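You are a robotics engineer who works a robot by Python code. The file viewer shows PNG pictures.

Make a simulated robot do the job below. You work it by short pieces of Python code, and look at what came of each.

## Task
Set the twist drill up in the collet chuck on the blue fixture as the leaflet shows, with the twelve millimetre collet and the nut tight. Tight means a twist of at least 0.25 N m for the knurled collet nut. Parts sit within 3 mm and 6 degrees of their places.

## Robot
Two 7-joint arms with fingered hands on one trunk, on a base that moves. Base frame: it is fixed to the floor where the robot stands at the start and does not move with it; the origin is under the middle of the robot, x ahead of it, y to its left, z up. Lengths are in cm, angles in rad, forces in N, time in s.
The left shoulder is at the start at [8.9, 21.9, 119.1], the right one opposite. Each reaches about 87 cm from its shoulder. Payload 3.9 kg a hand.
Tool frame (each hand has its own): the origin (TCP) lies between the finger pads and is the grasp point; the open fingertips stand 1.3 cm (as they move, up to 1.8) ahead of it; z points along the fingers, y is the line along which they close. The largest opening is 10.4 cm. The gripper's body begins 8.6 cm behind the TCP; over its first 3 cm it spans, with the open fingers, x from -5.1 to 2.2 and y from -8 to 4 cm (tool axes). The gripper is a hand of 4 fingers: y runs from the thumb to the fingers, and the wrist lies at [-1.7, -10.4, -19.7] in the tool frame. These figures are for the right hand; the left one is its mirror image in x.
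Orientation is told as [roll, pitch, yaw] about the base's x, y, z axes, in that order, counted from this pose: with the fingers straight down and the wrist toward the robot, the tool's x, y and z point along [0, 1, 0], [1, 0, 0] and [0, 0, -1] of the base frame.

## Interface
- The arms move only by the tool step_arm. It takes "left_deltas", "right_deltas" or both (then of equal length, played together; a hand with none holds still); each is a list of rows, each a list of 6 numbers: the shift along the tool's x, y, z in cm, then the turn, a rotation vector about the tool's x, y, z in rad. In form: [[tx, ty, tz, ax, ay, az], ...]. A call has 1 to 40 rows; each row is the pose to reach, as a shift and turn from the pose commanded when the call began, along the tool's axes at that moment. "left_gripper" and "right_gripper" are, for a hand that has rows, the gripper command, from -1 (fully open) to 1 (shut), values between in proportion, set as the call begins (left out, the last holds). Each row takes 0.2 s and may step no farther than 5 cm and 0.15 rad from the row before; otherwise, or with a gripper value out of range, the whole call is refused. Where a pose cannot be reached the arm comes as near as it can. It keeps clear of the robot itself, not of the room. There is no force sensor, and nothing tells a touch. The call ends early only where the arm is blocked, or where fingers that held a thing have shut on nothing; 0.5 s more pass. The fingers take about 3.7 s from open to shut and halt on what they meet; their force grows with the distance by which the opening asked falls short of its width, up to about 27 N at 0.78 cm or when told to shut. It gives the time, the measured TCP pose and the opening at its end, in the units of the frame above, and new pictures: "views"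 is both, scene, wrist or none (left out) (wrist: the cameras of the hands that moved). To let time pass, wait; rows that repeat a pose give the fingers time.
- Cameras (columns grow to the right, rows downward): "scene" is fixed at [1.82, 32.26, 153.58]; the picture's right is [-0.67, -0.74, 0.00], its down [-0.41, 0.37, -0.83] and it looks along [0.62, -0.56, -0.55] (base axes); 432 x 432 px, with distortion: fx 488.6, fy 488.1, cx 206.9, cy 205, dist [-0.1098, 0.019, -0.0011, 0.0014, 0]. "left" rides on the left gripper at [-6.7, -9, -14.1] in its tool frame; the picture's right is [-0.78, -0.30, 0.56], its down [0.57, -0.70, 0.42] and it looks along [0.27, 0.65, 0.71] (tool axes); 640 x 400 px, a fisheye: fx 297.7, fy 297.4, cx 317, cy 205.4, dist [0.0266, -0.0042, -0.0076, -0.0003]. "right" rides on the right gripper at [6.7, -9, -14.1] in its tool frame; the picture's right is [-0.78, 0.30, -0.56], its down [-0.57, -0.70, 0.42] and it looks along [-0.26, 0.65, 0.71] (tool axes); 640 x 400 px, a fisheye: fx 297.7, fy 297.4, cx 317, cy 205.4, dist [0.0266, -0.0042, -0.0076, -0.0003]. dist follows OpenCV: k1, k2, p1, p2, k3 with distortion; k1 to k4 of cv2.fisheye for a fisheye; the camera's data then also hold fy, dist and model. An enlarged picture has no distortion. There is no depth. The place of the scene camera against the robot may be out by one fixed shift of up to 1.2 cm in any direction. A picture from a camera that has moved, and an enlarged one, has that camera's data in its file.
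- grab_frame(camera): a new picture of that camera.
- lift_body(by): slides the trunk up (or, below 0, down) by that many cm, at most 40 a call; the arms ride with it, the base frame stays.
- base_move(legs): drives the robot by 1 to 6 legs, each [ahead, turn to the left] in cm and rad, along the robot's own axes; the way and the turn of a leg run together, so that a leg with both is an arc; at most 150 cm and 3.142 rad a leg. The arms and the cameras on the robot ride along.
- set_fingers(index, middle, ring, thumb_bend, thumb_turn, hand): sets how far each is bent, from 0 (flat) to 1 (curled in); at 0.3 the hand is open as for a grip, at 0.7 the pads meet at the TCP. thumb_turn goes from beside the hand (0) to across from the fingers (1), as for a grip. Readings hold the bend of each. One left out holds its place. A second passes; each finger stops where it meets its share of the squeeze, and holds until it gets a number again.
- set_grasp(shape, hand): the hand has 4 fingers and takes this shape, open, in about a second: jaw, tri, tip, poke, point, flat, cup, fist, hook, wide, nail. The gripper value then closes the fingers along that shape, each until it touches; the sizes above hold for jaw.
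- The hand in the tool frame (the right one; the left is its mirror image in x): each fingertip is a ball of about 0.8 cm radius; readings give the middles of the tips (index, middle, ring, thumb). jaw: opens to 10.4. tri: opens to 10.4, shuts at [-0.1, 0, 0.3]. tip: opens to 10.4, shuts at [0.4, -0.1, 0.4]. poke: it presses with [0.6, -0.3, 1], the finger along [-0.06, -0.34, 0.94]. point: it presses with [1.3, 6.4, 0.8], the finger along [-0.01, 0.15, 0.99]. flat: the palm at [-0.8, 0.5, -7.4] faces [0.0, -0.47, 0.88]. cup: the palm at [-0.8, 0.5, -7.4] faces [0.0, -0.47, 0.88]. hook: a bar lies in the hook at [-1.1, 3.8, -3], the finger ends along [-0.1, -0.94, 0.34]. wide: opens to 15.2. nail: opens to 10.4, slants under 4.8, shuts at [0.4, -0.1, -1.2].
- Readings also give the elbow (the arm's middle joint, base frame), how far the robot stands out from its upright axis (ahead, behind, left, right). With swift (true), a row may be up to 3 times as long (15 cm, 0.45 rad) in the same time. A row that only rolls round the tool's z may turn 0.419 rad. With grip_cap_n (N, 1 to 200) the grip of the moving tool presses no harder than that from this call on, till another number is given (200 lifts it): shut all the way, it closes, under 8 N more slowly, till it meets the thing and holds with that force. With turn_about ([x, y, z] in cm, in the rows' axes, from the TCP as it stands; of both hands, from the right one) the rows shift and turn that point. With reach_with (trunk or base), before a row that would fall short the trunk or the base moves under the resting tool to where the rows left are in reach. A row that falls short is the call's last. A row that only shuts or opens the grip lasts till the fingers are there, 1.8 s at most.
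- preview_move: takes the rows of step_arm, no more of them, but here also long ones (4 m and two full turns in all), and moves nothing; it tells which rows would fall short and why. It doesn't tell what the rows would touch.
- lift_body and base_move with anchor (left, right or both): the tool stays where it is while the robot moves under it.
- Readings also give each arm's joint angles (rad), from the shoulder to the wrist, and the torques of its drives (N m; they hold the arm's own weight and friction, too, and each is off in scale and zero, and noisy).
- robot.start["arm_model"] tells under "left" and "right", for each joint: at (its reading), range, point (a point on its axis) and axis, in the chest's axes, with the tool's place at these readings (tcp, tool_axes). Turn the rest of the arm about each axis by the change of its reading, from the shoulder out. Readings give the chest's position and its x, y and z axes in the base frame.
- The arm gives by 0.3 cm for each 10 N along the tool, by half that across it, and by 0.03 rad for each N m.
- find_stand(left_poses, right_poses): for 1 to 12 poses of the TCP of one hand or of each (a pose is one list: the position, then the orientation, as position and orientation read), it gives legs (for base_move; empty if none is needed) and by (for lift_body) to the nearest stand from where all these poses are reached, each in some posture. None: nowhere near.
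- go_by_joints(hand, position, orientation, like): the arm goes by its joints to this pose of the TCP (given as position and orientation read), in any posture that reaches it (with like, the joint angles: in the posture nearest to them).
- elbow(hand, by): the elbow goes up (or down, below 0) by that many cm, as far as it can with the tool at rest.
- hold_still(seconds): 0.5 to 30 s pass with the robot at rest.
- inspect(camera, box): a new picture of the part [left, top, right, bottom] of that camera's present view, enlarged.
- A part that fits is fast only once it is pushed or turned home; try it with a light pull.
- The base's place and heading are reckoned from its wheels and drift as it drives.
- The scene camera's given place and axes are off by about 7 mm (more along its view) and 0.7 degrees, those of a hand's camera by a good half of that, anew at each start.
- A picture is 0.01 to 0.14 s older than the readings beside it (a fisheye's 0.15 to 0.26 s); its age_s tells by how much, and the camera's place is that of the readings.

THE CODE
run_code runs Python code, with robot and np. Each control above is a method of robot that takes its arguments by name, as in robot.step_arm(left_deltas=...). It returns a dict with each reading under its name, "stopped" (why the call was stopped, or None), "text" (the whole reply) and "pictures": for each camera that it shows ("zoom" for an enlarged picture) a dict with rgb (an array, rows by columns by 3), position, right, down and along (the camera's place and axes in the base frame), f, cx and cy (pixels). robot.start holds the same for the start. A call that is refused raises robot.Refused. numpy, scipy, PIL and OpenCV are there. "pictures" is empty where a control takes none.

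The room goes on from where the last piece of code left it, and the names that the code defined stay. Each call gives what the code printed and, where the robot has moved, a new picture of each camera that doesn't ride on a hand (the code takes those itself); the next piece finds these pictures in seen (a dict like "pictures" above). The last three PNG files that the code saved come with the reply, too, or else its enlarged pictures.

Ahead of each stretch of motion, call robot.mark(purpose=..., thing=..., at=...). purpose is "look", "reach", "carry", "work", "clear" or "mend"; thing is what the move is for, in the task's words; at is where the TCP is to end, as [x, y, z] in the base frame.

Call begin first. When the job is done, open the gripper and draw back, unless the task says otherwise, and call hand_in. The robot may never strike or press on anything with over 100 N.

Request:
begin()

```text
The code runs in /workdir/runs/start0.
time_s: 0.0
left_position: [59.35, 12.41, 121.57]
left_orientation: [0.0, 0.002, -0.001]
left_width: 10.36
left_shape: jaw
left_bend: [0.3, 0.3, 0.3, 0.3, 0.98]
left_fingertips: [[-1.14, 5.91, 0.4], [1.13, 6.06, 0.34], [3.49, 6.04, -0.05], [-0.07, -6.02, 0.08]]
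left_joint angles: [1.208, 0.686, -0.419, 1.861, 0.866, -2.011, 0.887]
left_joint torques: [17.37, 5.27, 9.12, 2.52, -0.56, 0.66, 0.0]
left_elbow: [35.33, 33.55, 115.24]
right_position: [49.75, -34.52, 121.11]
right_orientation: [0.0, 0.0, 0.0]
right_width: 10.35
right_shape: jaw
right_bend: [0.3, 0.3, 0.3, 0.3, 0.98]
right_fingertips: [[1.2, 5.93, 0.32], [-1.07, 6.03, 0.45], [-3.55, 5.9, 0.04], [0.03, -6.01, 0.09]]
right_joint angles: [0.168, 1.92, 0.271, 1.724, -1.318, 1.302, -2.847]
right_joint torques: [8.82, 9.4, 8.23, -3.68, 0.68, -0.8, 0.09]
right_elbow: [9.91, -49.36, 129.17]
trunk travel left (down, up): [-63.1, 30.9]
robot x, y, heading: [0.03, 0.17, 0.001]
stands out: [67.1, 23.5, 40.9, 56.1]
chest position: [0.05, 0.02, 117.78]
chest axes: [[1.0, 0.0, -0.0002], [0.0, 1.0, 0.0001], [0.0002, -0.0001, 1.0]]
at 0 s; pictures: scene
```

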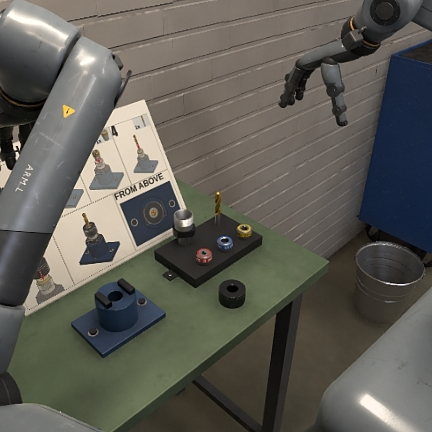

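```python
from PIL import Image
import cv2
print(robot.start.keys())
for k,v in robot.start['pictures'].items():
    print(k,{a:b for a,b in v.items() if a!='rgb'})
print(robot.start['arm_model'])
def save(p,name):
    Image.fromarray(p['rgb']).save(name)
z=robot.inspect(camera='scene',box=[0,90,220,310]); print(z['text']); save(z['pictures']['zoom'],'a.png')
z=robot.inspect(camera='scene',box=[150,180,280,310]); save(z['pictures']['zoom'],'b.png')
z=robot.inspect(camera='scene',box=[60,255,180,375]); save(z['pictures']['zoom'],'c.png')
print({a:b for a,b in z['pictures']['zoom'].items() if a!='rgb'}, z['pictures']['zoom']['rgb'].shape)
```

```text
dict_keys(['stopped', 'text', 'time_s', 'left_position', 'left_orientation', 'left_width', 'left_shape', 'left_bend', 'left_fingertips', 'left_joint angles', 'left_joint torques', 'left_elbow', 'right_position', 'right_orientation', 'right_width', 'right_shape', 'right_bend', 'right_fingertips', 'right_joint angles', 'right_joint torques', 'right_elbow', 'trunk travel left (down, up)', 'robot x, y, heading', 'stands out', 'chest position', 'chest axes', 'pictures', 'arm_model'])
scene {'position': array([  1.82,  32.26, 153.58]), 'right': array([-0.6695, -0.7428,  0.    ]), 'down': array([-0.4088,  0.3685, -0.8349]), 'along': array([ 0.6201, -0.559 , -0.5504]), 'f': 488.6, 'cx': 206.9, 'cy': 205.0, 'fy': 488.1, 'dist': array([-0.1098,  0.019 , -0.0011,  0.0014,  0.    ]), 'model': 'radial', 'age_s': 0.132}
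right {'position': array([ 40.73, -27.86, 135.07]), 'right': array([ 0.2964, -0.7761,  0.5567]), 'down': array([-0.7013, -0.5725, -0.4248]), 'along': array([ 0.6483, -0.2644, -0.7139]), 'f': 297.7, 'cx': 317.0, 'cy': 205.4, 'fy': 297.4, 'dist': array([ 0.0266, -0.0042, -0.0076, -0.0003]), 'model': 'fisheye', 'age_s': 0.175}
left {'position': array([ 50.32,   5.89, 135.91]), 'right': array([-0.2955, -0.7766, -0.5564]), 'down': array([-0.7014,  0.5718, -0.4256]), 'along': array([ 0.6487,  0.2644, -0.7137]), 'f': 297.7, 'cx': 317.0, 'cy': 205.4, 'fy': 297.4, 'dist': array([ 0.0266, -0.0042, -0.0076, -0.0003]), 'model': 'fisheye', 'age_s': 0.201}
{'left': {'at': [1.20812, 0.68591, -0.41853, 1.85965, 0.86621, -2.0101, 0.88715], 'range': [[-1.15192, 2.96706], [-0.40143, 2.56563], [-2.56563, 2.56563], [0.03491, 2.51327], [-2.86234, 2.86234], [-2.00713, 2.00713], [-3.00197, 3.00197]], 'point': [[6.98, 15.36, 0.01], [8.9, 21.92, 1.27], [16.41, 25.89, -0.49], [35.34, 33.35, -2.64], [40.4, 26.5, 4.79], [48.87, 14.13, 23.51], [52.18, 14.13, 19.12]], 'axis': [[0.0001, -0.9554, -0.2954], [0.3546, -0.2762, 0.8933], [-0.8662, -0.4567, 0.2027], [0.1774, -0.6604, -0.7296], [-0.2009, 0.7015, -0.6838], [-0.619, -0.6319, -0.4664], [-0.6017, -0.0001, 0.7987]], 'slides': [False, False, False, False, False, False, False], 'tcp': [59.31, 12.45, 3.85], 'tool_axes': [[-0.0003, 1.0, -0.0002], [1.0, 0.0003, -0.0001], [-0.0001, -0.0002, -1.0]]}, 'right': {'at': [0.16773, 1.92073, 0.26983, 1.72508, -1.31842, 1.30236, -2.84681], 'range': [[-1.15192, 2.96706], [-0.40143, 2.56563], [-2.56563, 2.56563], [0.03491, 2.51327], [-2.86234, 2.86234], [-2.00713, 2.00713], [-3.00197, 3.00197]], 'point': [[6.98, -15.34, 0.01], [7.32, -22.29, 0.04], [7.25, -30.44, 3.01], [9.78, -49.05, 11.13], [19.94, -48.69, 16.06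], [39.29, -36.3, 22.95], [42.6, -36.29, 18.55]], 'axis': [[-0.0001, -0.9553, 0.2956], [-0.9859, -0.0493, -0.1597], [-0.0084, -0.9396, 0.3422], [-0.4237, 0.3133, 0.8499], [0.8963, 0.2805, 0.3434], [-0.2325, 0.9568, -0.1749], [0.6019, 0.0003, -0.7986]], 'slides': [False, False, False, False, False, False, False], 'tcp': [49.73, -34.61, 3.29], 'tool_axes': [[-0.0005, 1.0, 0.0], [1.0, 0.0005, 0.0001], [0.0001, 0.0, -1.0]]}}
1.91 times; it has an f, cx and cy of its own
{'position': array([  1.82,  32.26, 153.58]), 'right': array([-0.6695, -0.7428,  0.    ]), 'down': array([-0.4088,  0.3685, -0.8349]), 'along': array([ 0.6201, -0.559 , -0.5504]), 'f': 1694.0, 'cx': 524.2, 'cy': -173.9, 'age_s': 0.132} (432, 432, 3)
at 0 s; pictures: a.png, b.png, c.png
```

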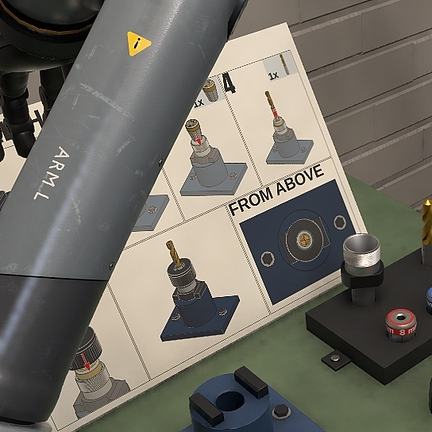

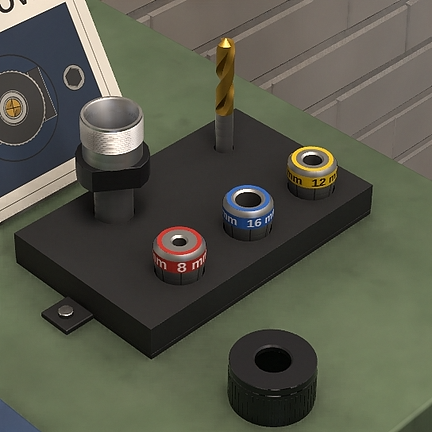

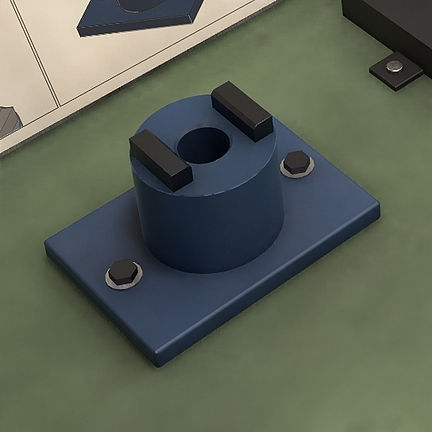

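```python
L0=robot.grab_frame(camera='left')['pictures']['left']; R0=robot.grab_frame(camera='right')['pictures']['right']; S0=robot.grab_frame(camera='scene')['pictures']['scene']
save(L0,'a.png'); save(R0,'b.png')
Image.fromarray(S0['rgb']).resize((1080,1080),Image.LANCZOS).save('c.png')
```

```text
at 0 s; pictures: a.png, b.png, c.png
```

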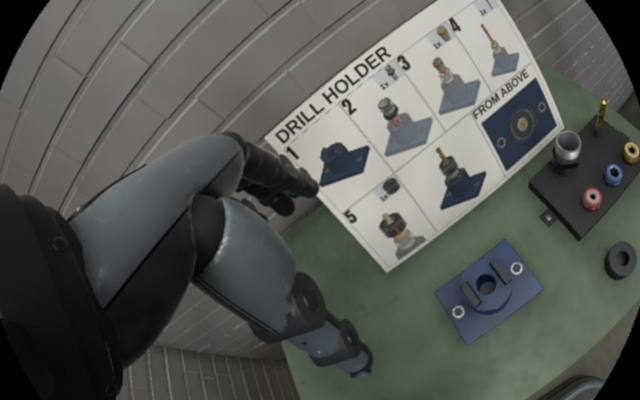

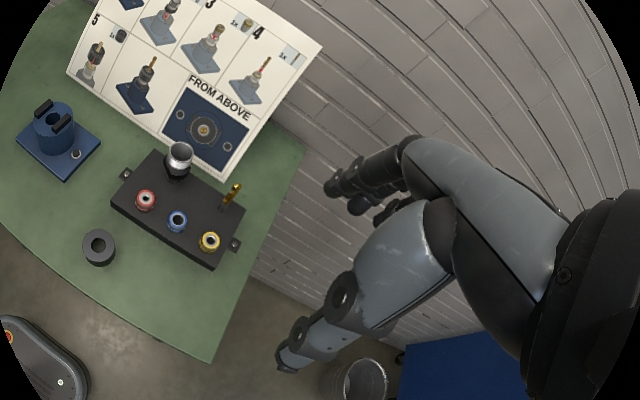

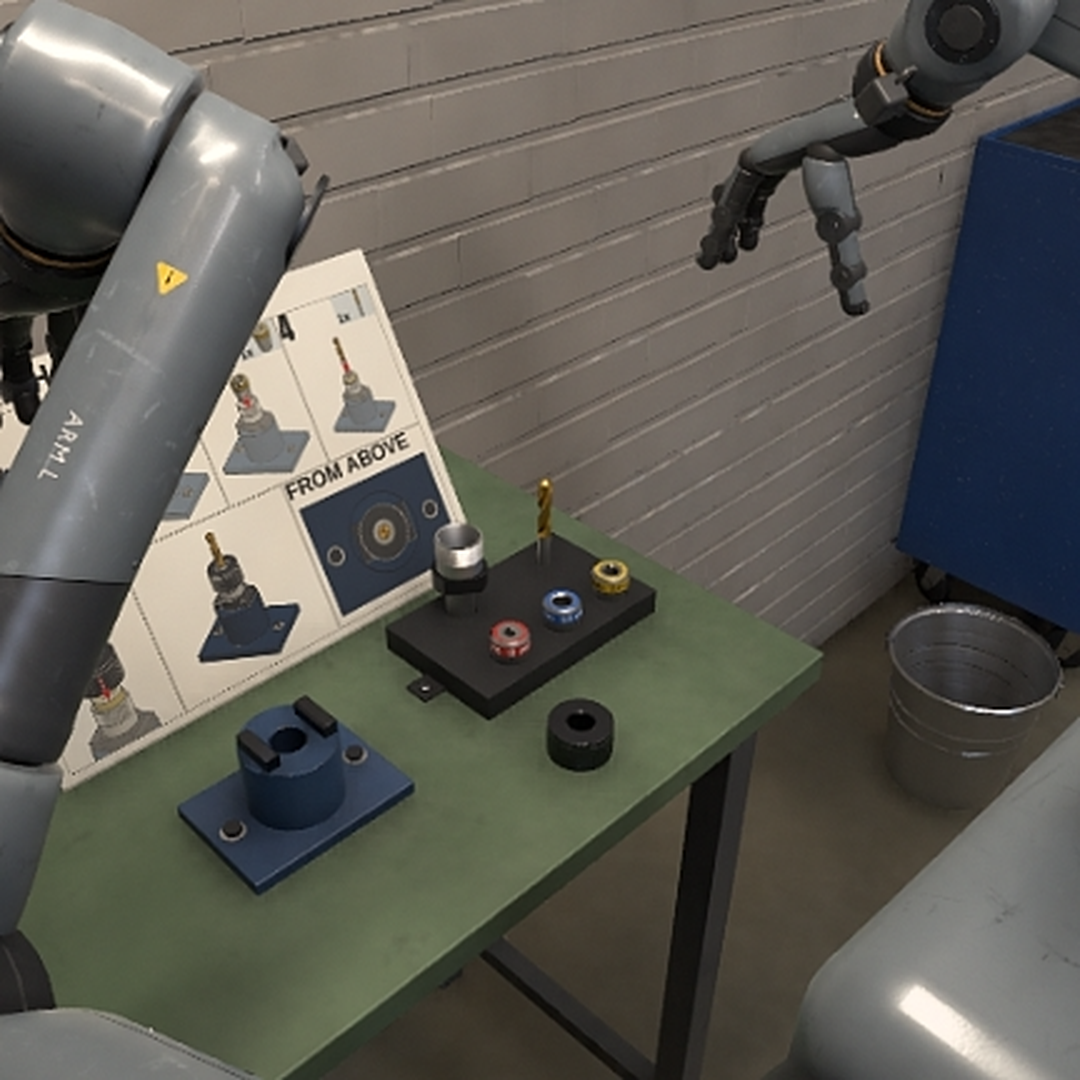

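```python
def zoom(cam,box,name=None,scale=1):
    z=robot.inspect(camera=cam,box=[int(round(b)) for b in box])['pictures']['zoom']
    if name:
        im=Image.fromarray(z['rgb'])
        if scale!=1: im=im.resize((int(im.width*scale),int(im.height*scale)),Image.LANCZOS)
        im.save(name)
    return z
z=zoom('left',[290,20,470,200],'a.png',2);print(z['rgb'].shape)
z=zoom('left',[350,130,500,280],'b.png',2)
z=zoom('right',[130,0,320,150],'c.png',2);print(z['rgb'].shape)
```

```text
(640, 640, 3)
(640, 640, 3)
at 0 s; pictures: a.png, b.png, c.png
```

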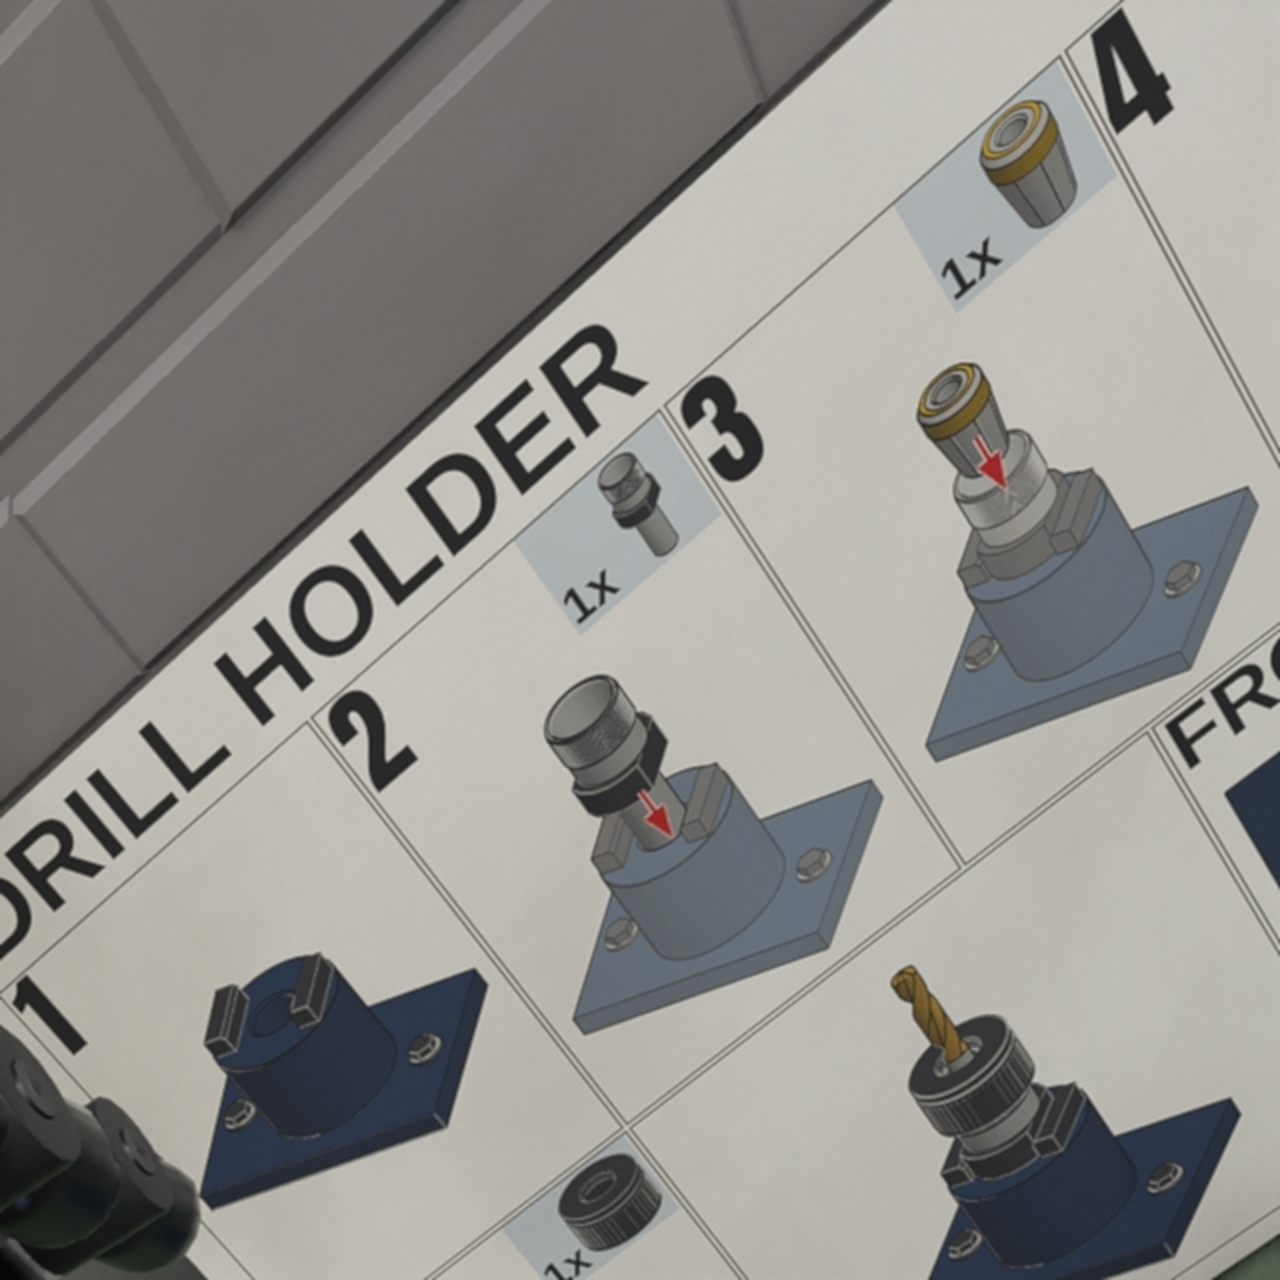

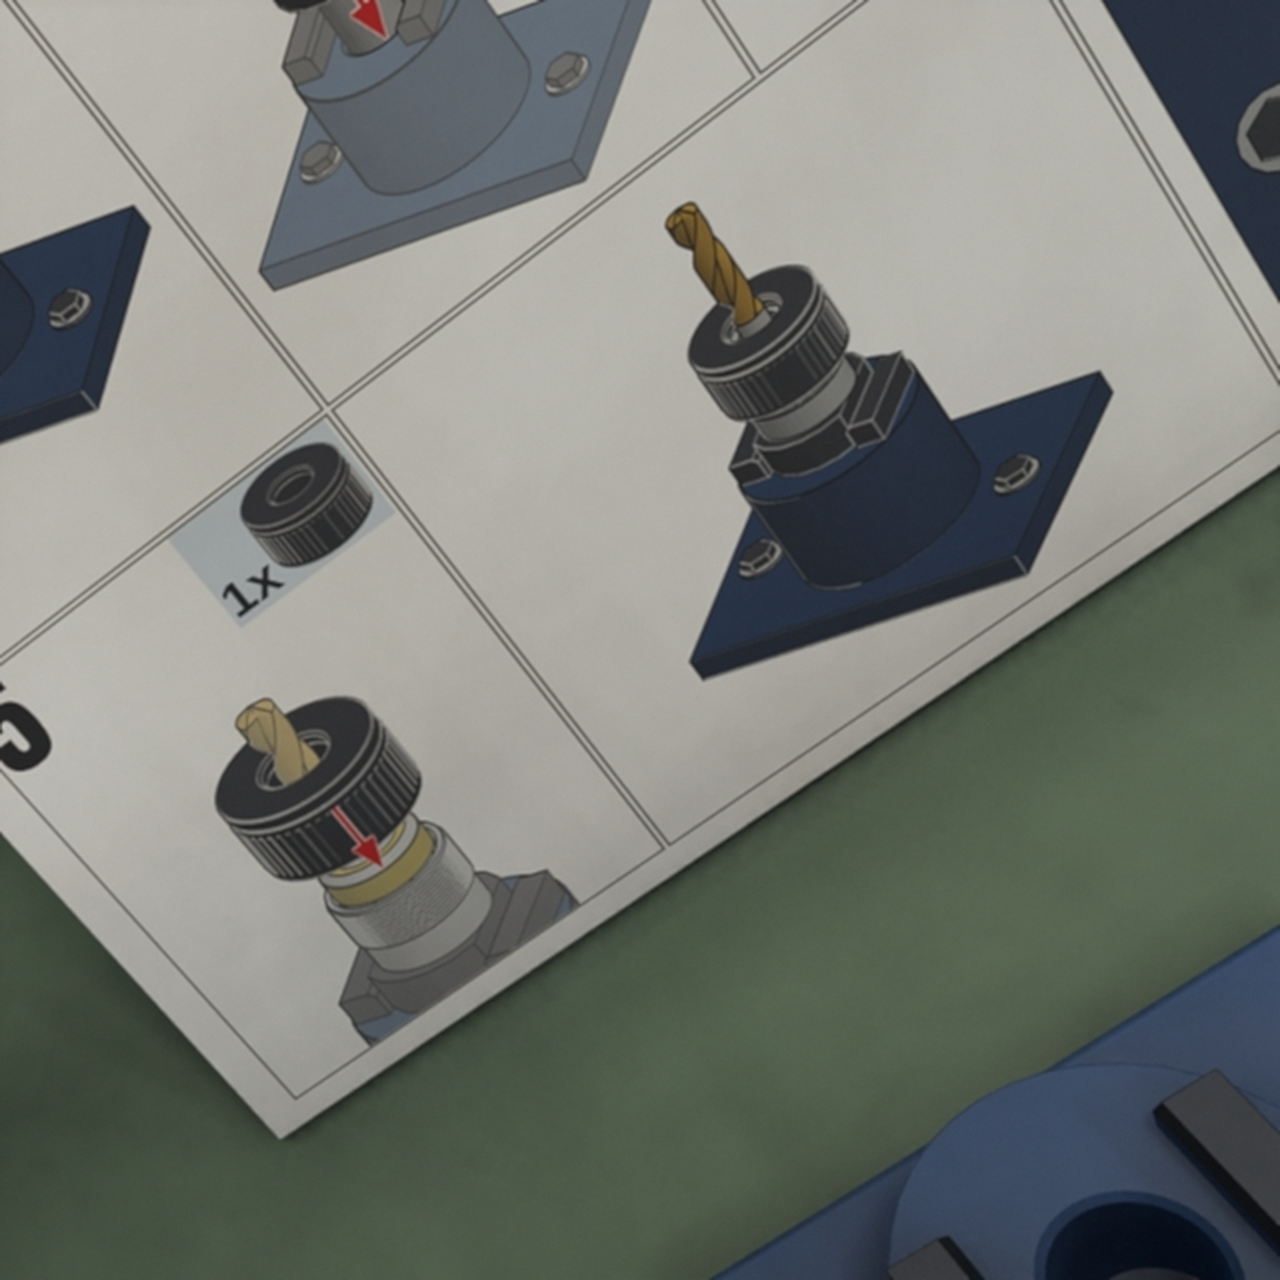

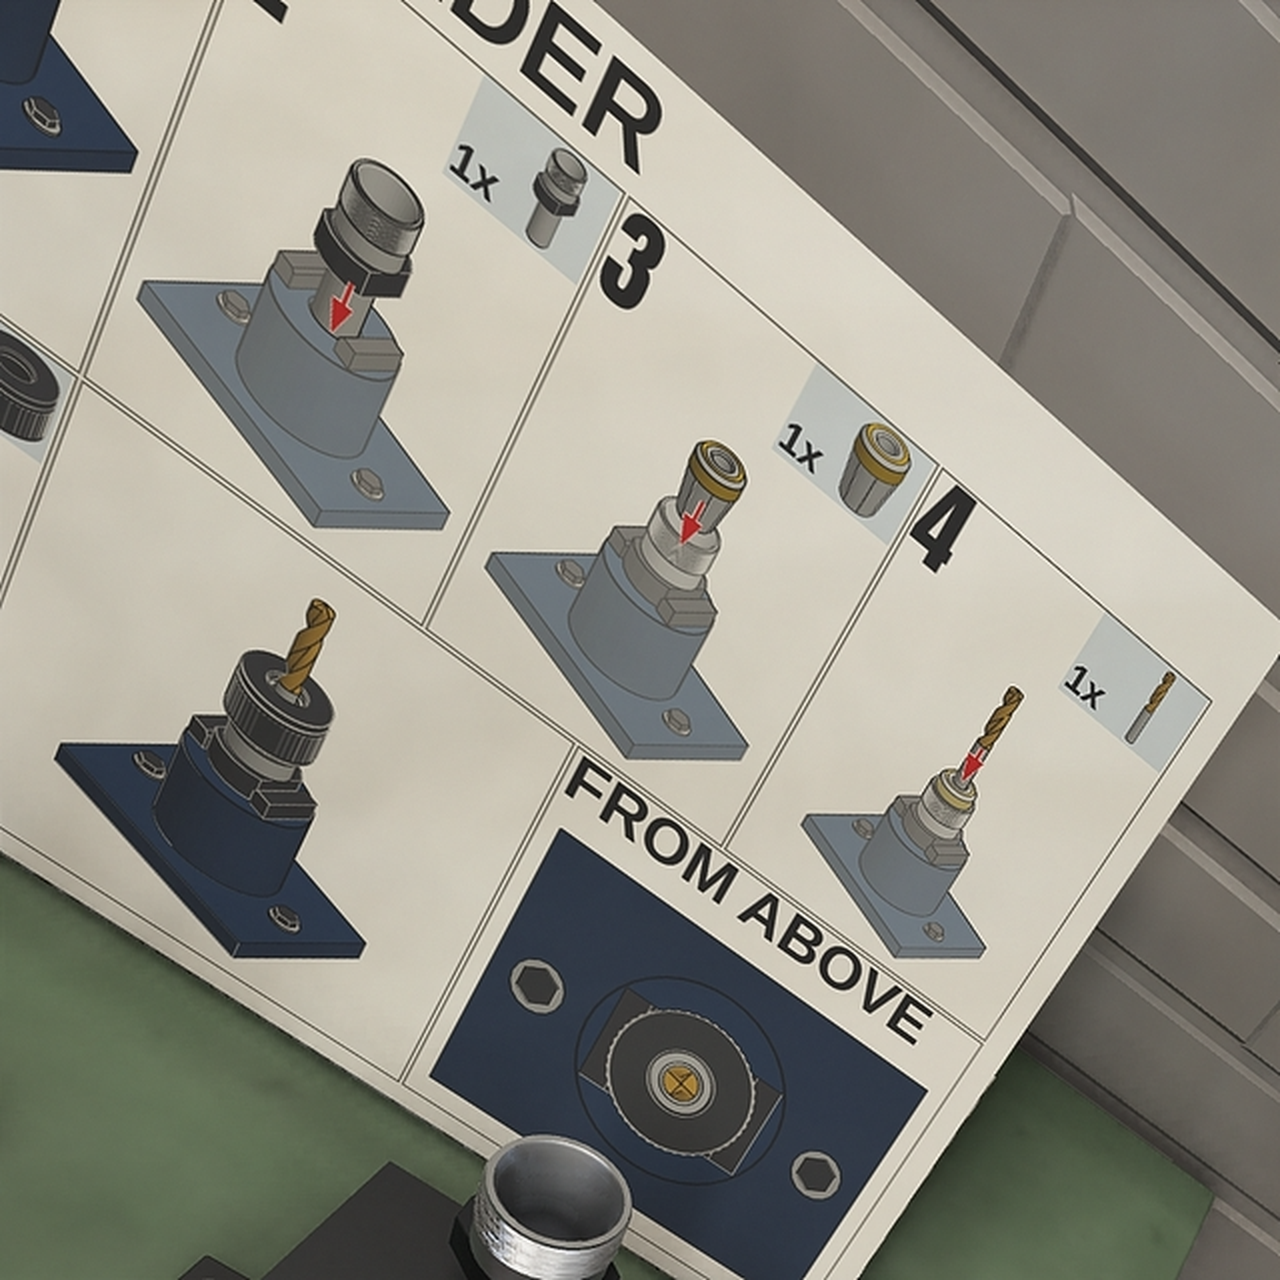

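```python
ZR1=zoom('right',[125,130,255,260],'a.png',2)
ZR2=zoom('right',[10,85,110,185],'b.png',2)
ZL1=zoom('left',[430,235,545,350],'c.png',2)
for z in (ZR1,ZR2,ZL1): print({a:b for a,b in z.items() if a!='rgb'})
```

```text
{'position': array([ 40.73, -27.86, 135.07]), 'right': array([ 0.2964, -0.7761,  0.5567]), 'down': array([-0.7013, -0.5725, -0.4248]), 'along': array([ 0.6483, -0.2644, -0.7139]), 'f': 1163.7, 'cx': 885.8, 'cy': 369.5, 'age_s': 0.175}
{'position': array([ 40.73, -27.86, 135.07]), 'right': array([ 0.2964, -0.7761,  0.5567]), 'down': array([-0.7013, -0.5725, -0.4248]), 'along': array([ 0.6483, -0.2644, -0.7139]), 'f': 652.3, 'cx': 1177.0, 'cy': 577.3, 'age_s': 0.175}
{'position': array([ 50.32,   5.89, 135.91]), 'right': array([-0.2955, -0.7766, -0.5564]), 'down': array([-0.7014,  0.5718, -0.4256]), 'along': array([ 0.6487,  0.2644, -0.7137]), 'f': 980.5, 'cx': -390.9, 'cy': -58.4, 'age_s': 0.201}
at 0 s; pictures: a.png, b.png, c.png
```

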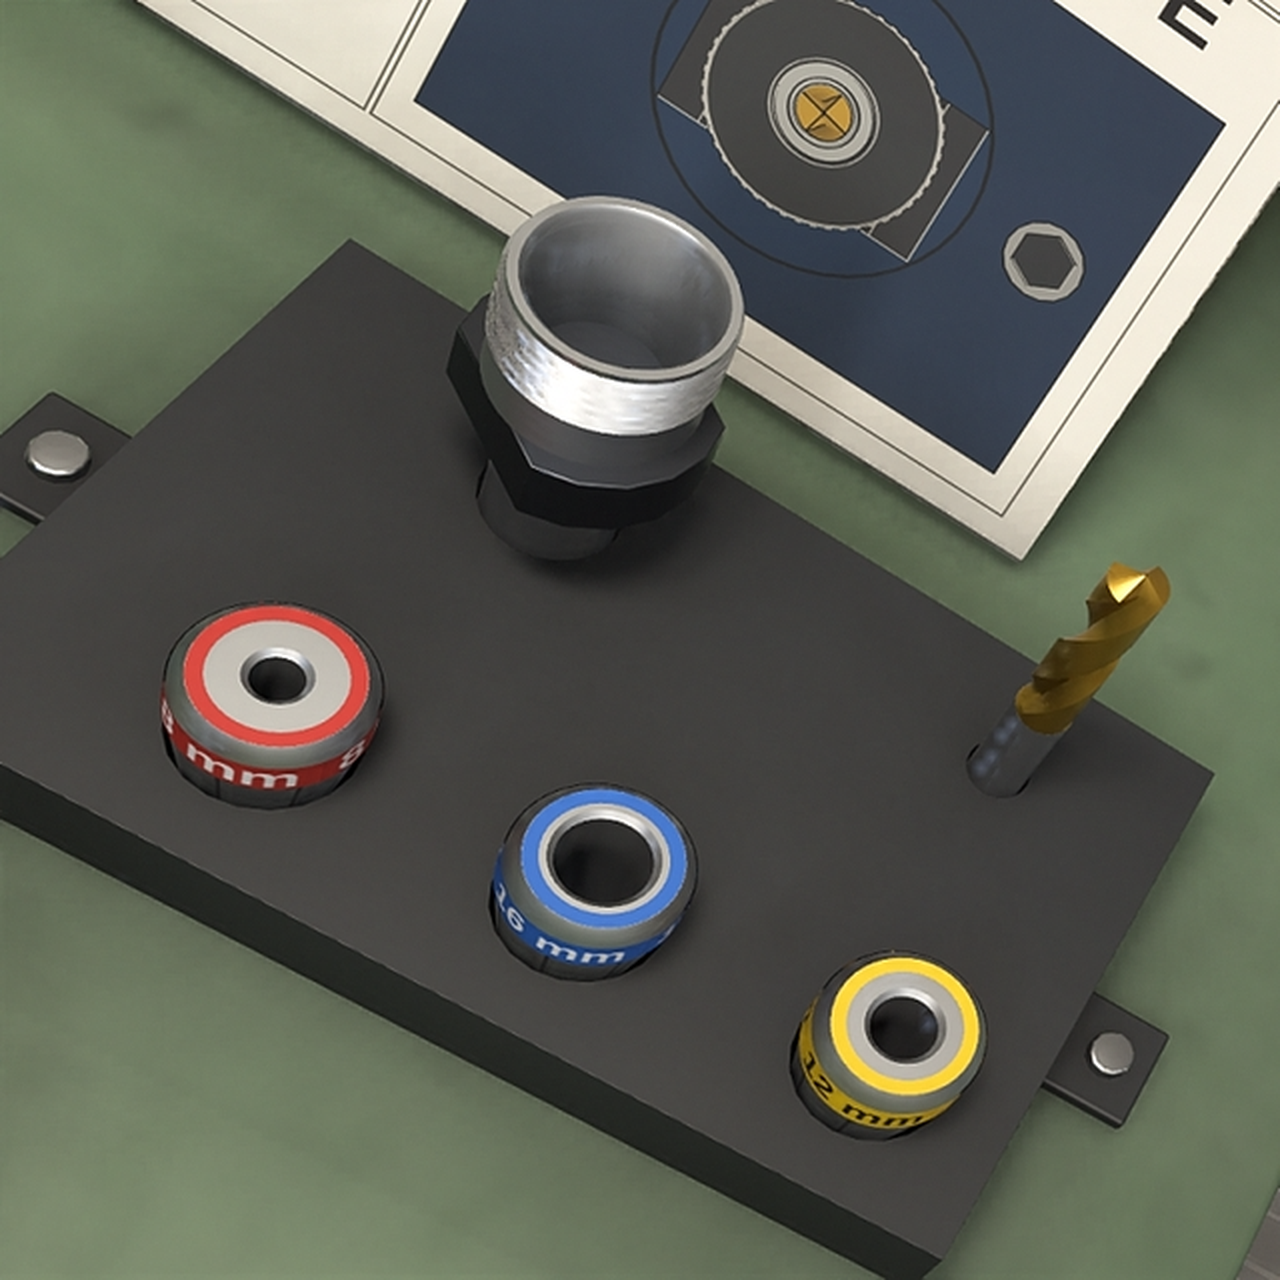

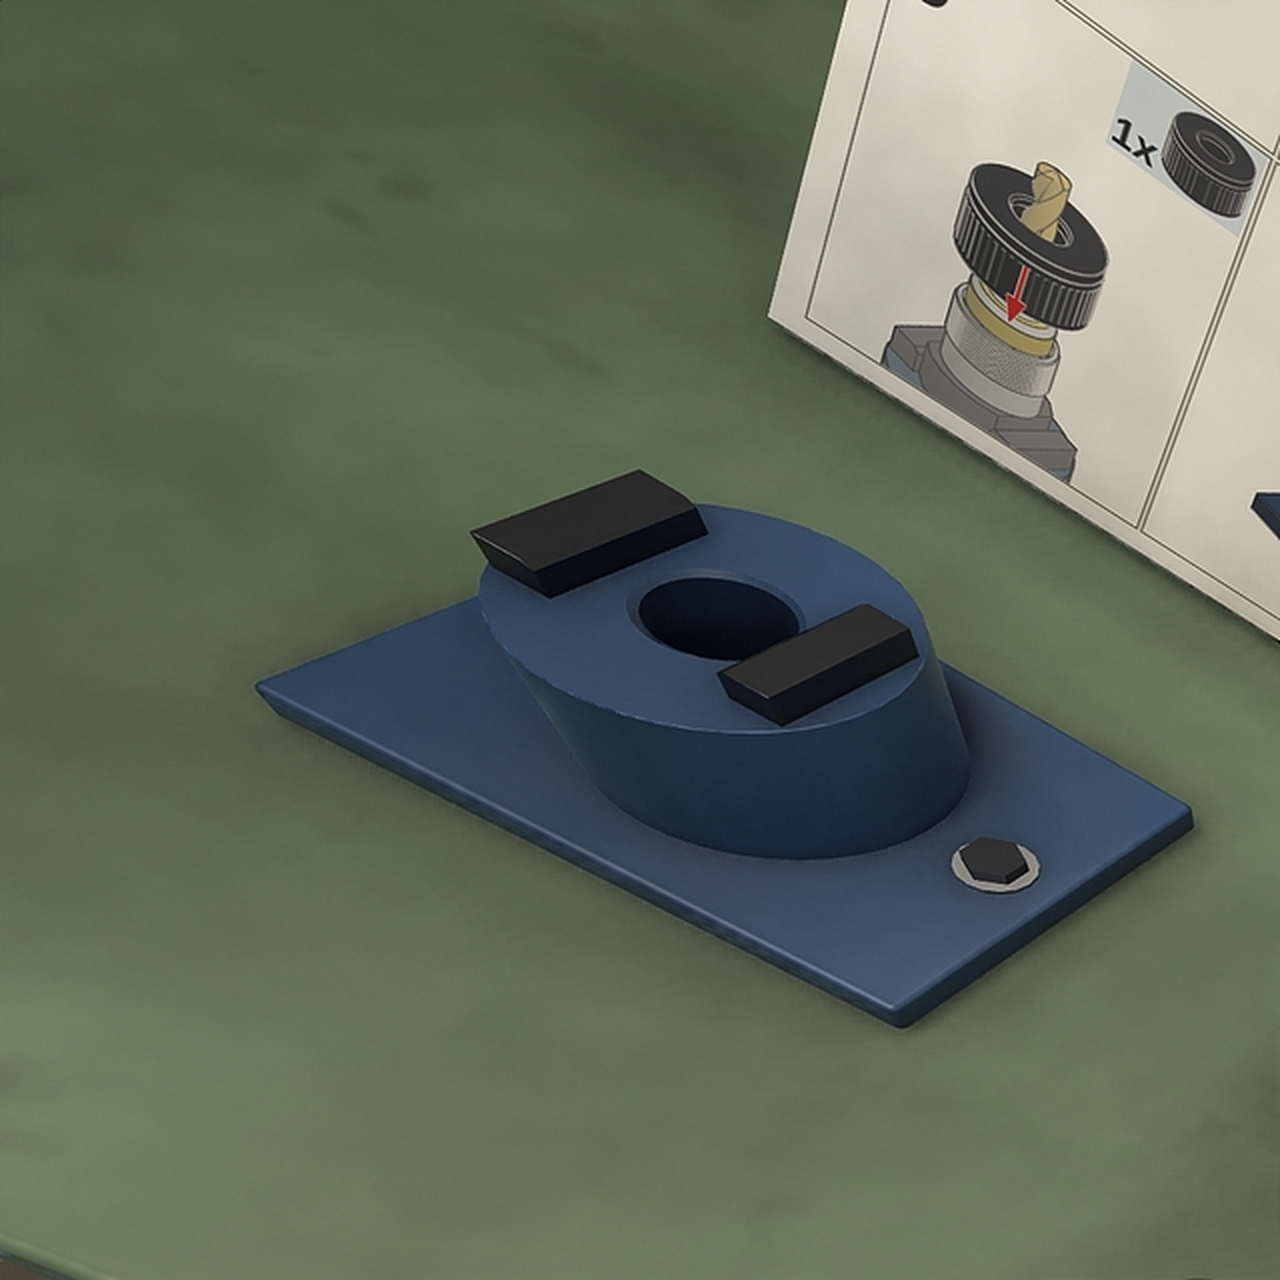

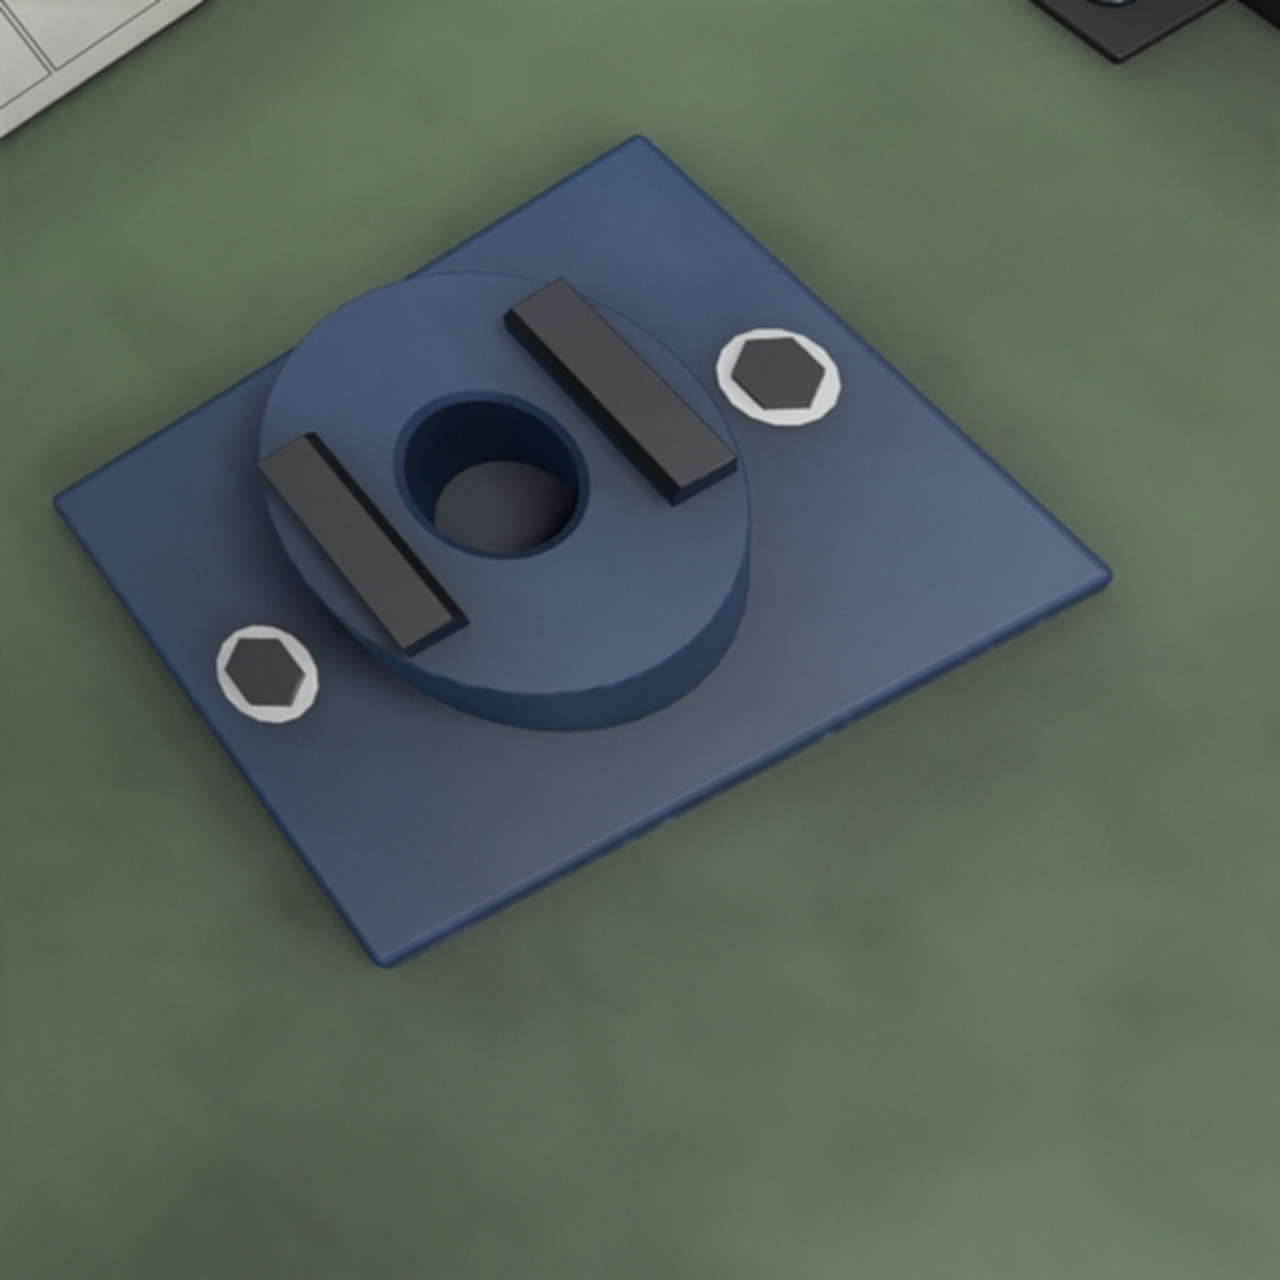

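```python
ZL2=zoom('left',[520,95,640,215],'a.png',2)
ZS1=zoom('scene',[165,183,260,278],'b.png',3)
ZS2=zoom('scene',[68,265,168,365],'c.png',3)
for z in (ZL2,ZS1,ZS2): print({a:b for a,b in z.items() if a!='rgb'})
```

```text
{'position': array([ 50.32,   5.89, 135.91]), 'right': array([-0.2955, -0.7766, -0.5564]), 'down': array([-0.7014,  0.5718, -0.4256]), 'along': array([ 0.6487,  0.2644, -0.7137]), 'f': 291.1, 'cx': 15.7, 'cy': 624.0, 'age_s': 0.201}
{'position': array([  1.82,  32.26, 153.58]), 'right': array([-0.6695, -0.7428,  0.    ]), 'down': array([-0.4088,  0.3685, -0.8349]), 'along': array([ 0.6201, -0.559 , -0.5504]), 'f': 2212.5, 'cx': 190.6, 'cy': 99.6, 'age_s': 0.132}
{'position': array([  1.82,  32.26, 153.58]), 'right': array([-0.6695, -0.7428,  0.    ]), 'down': array([-0.4088,  0.3685, -0.8349]), 'along': array([ 0.6201, -0.559 , -0.5504]), 'f': 2034.5, 'cx': 593.4, 'cy': -251.0, 'age_s': 0.132}
at 0 s; pictures: a.png, b.png, c.png
```

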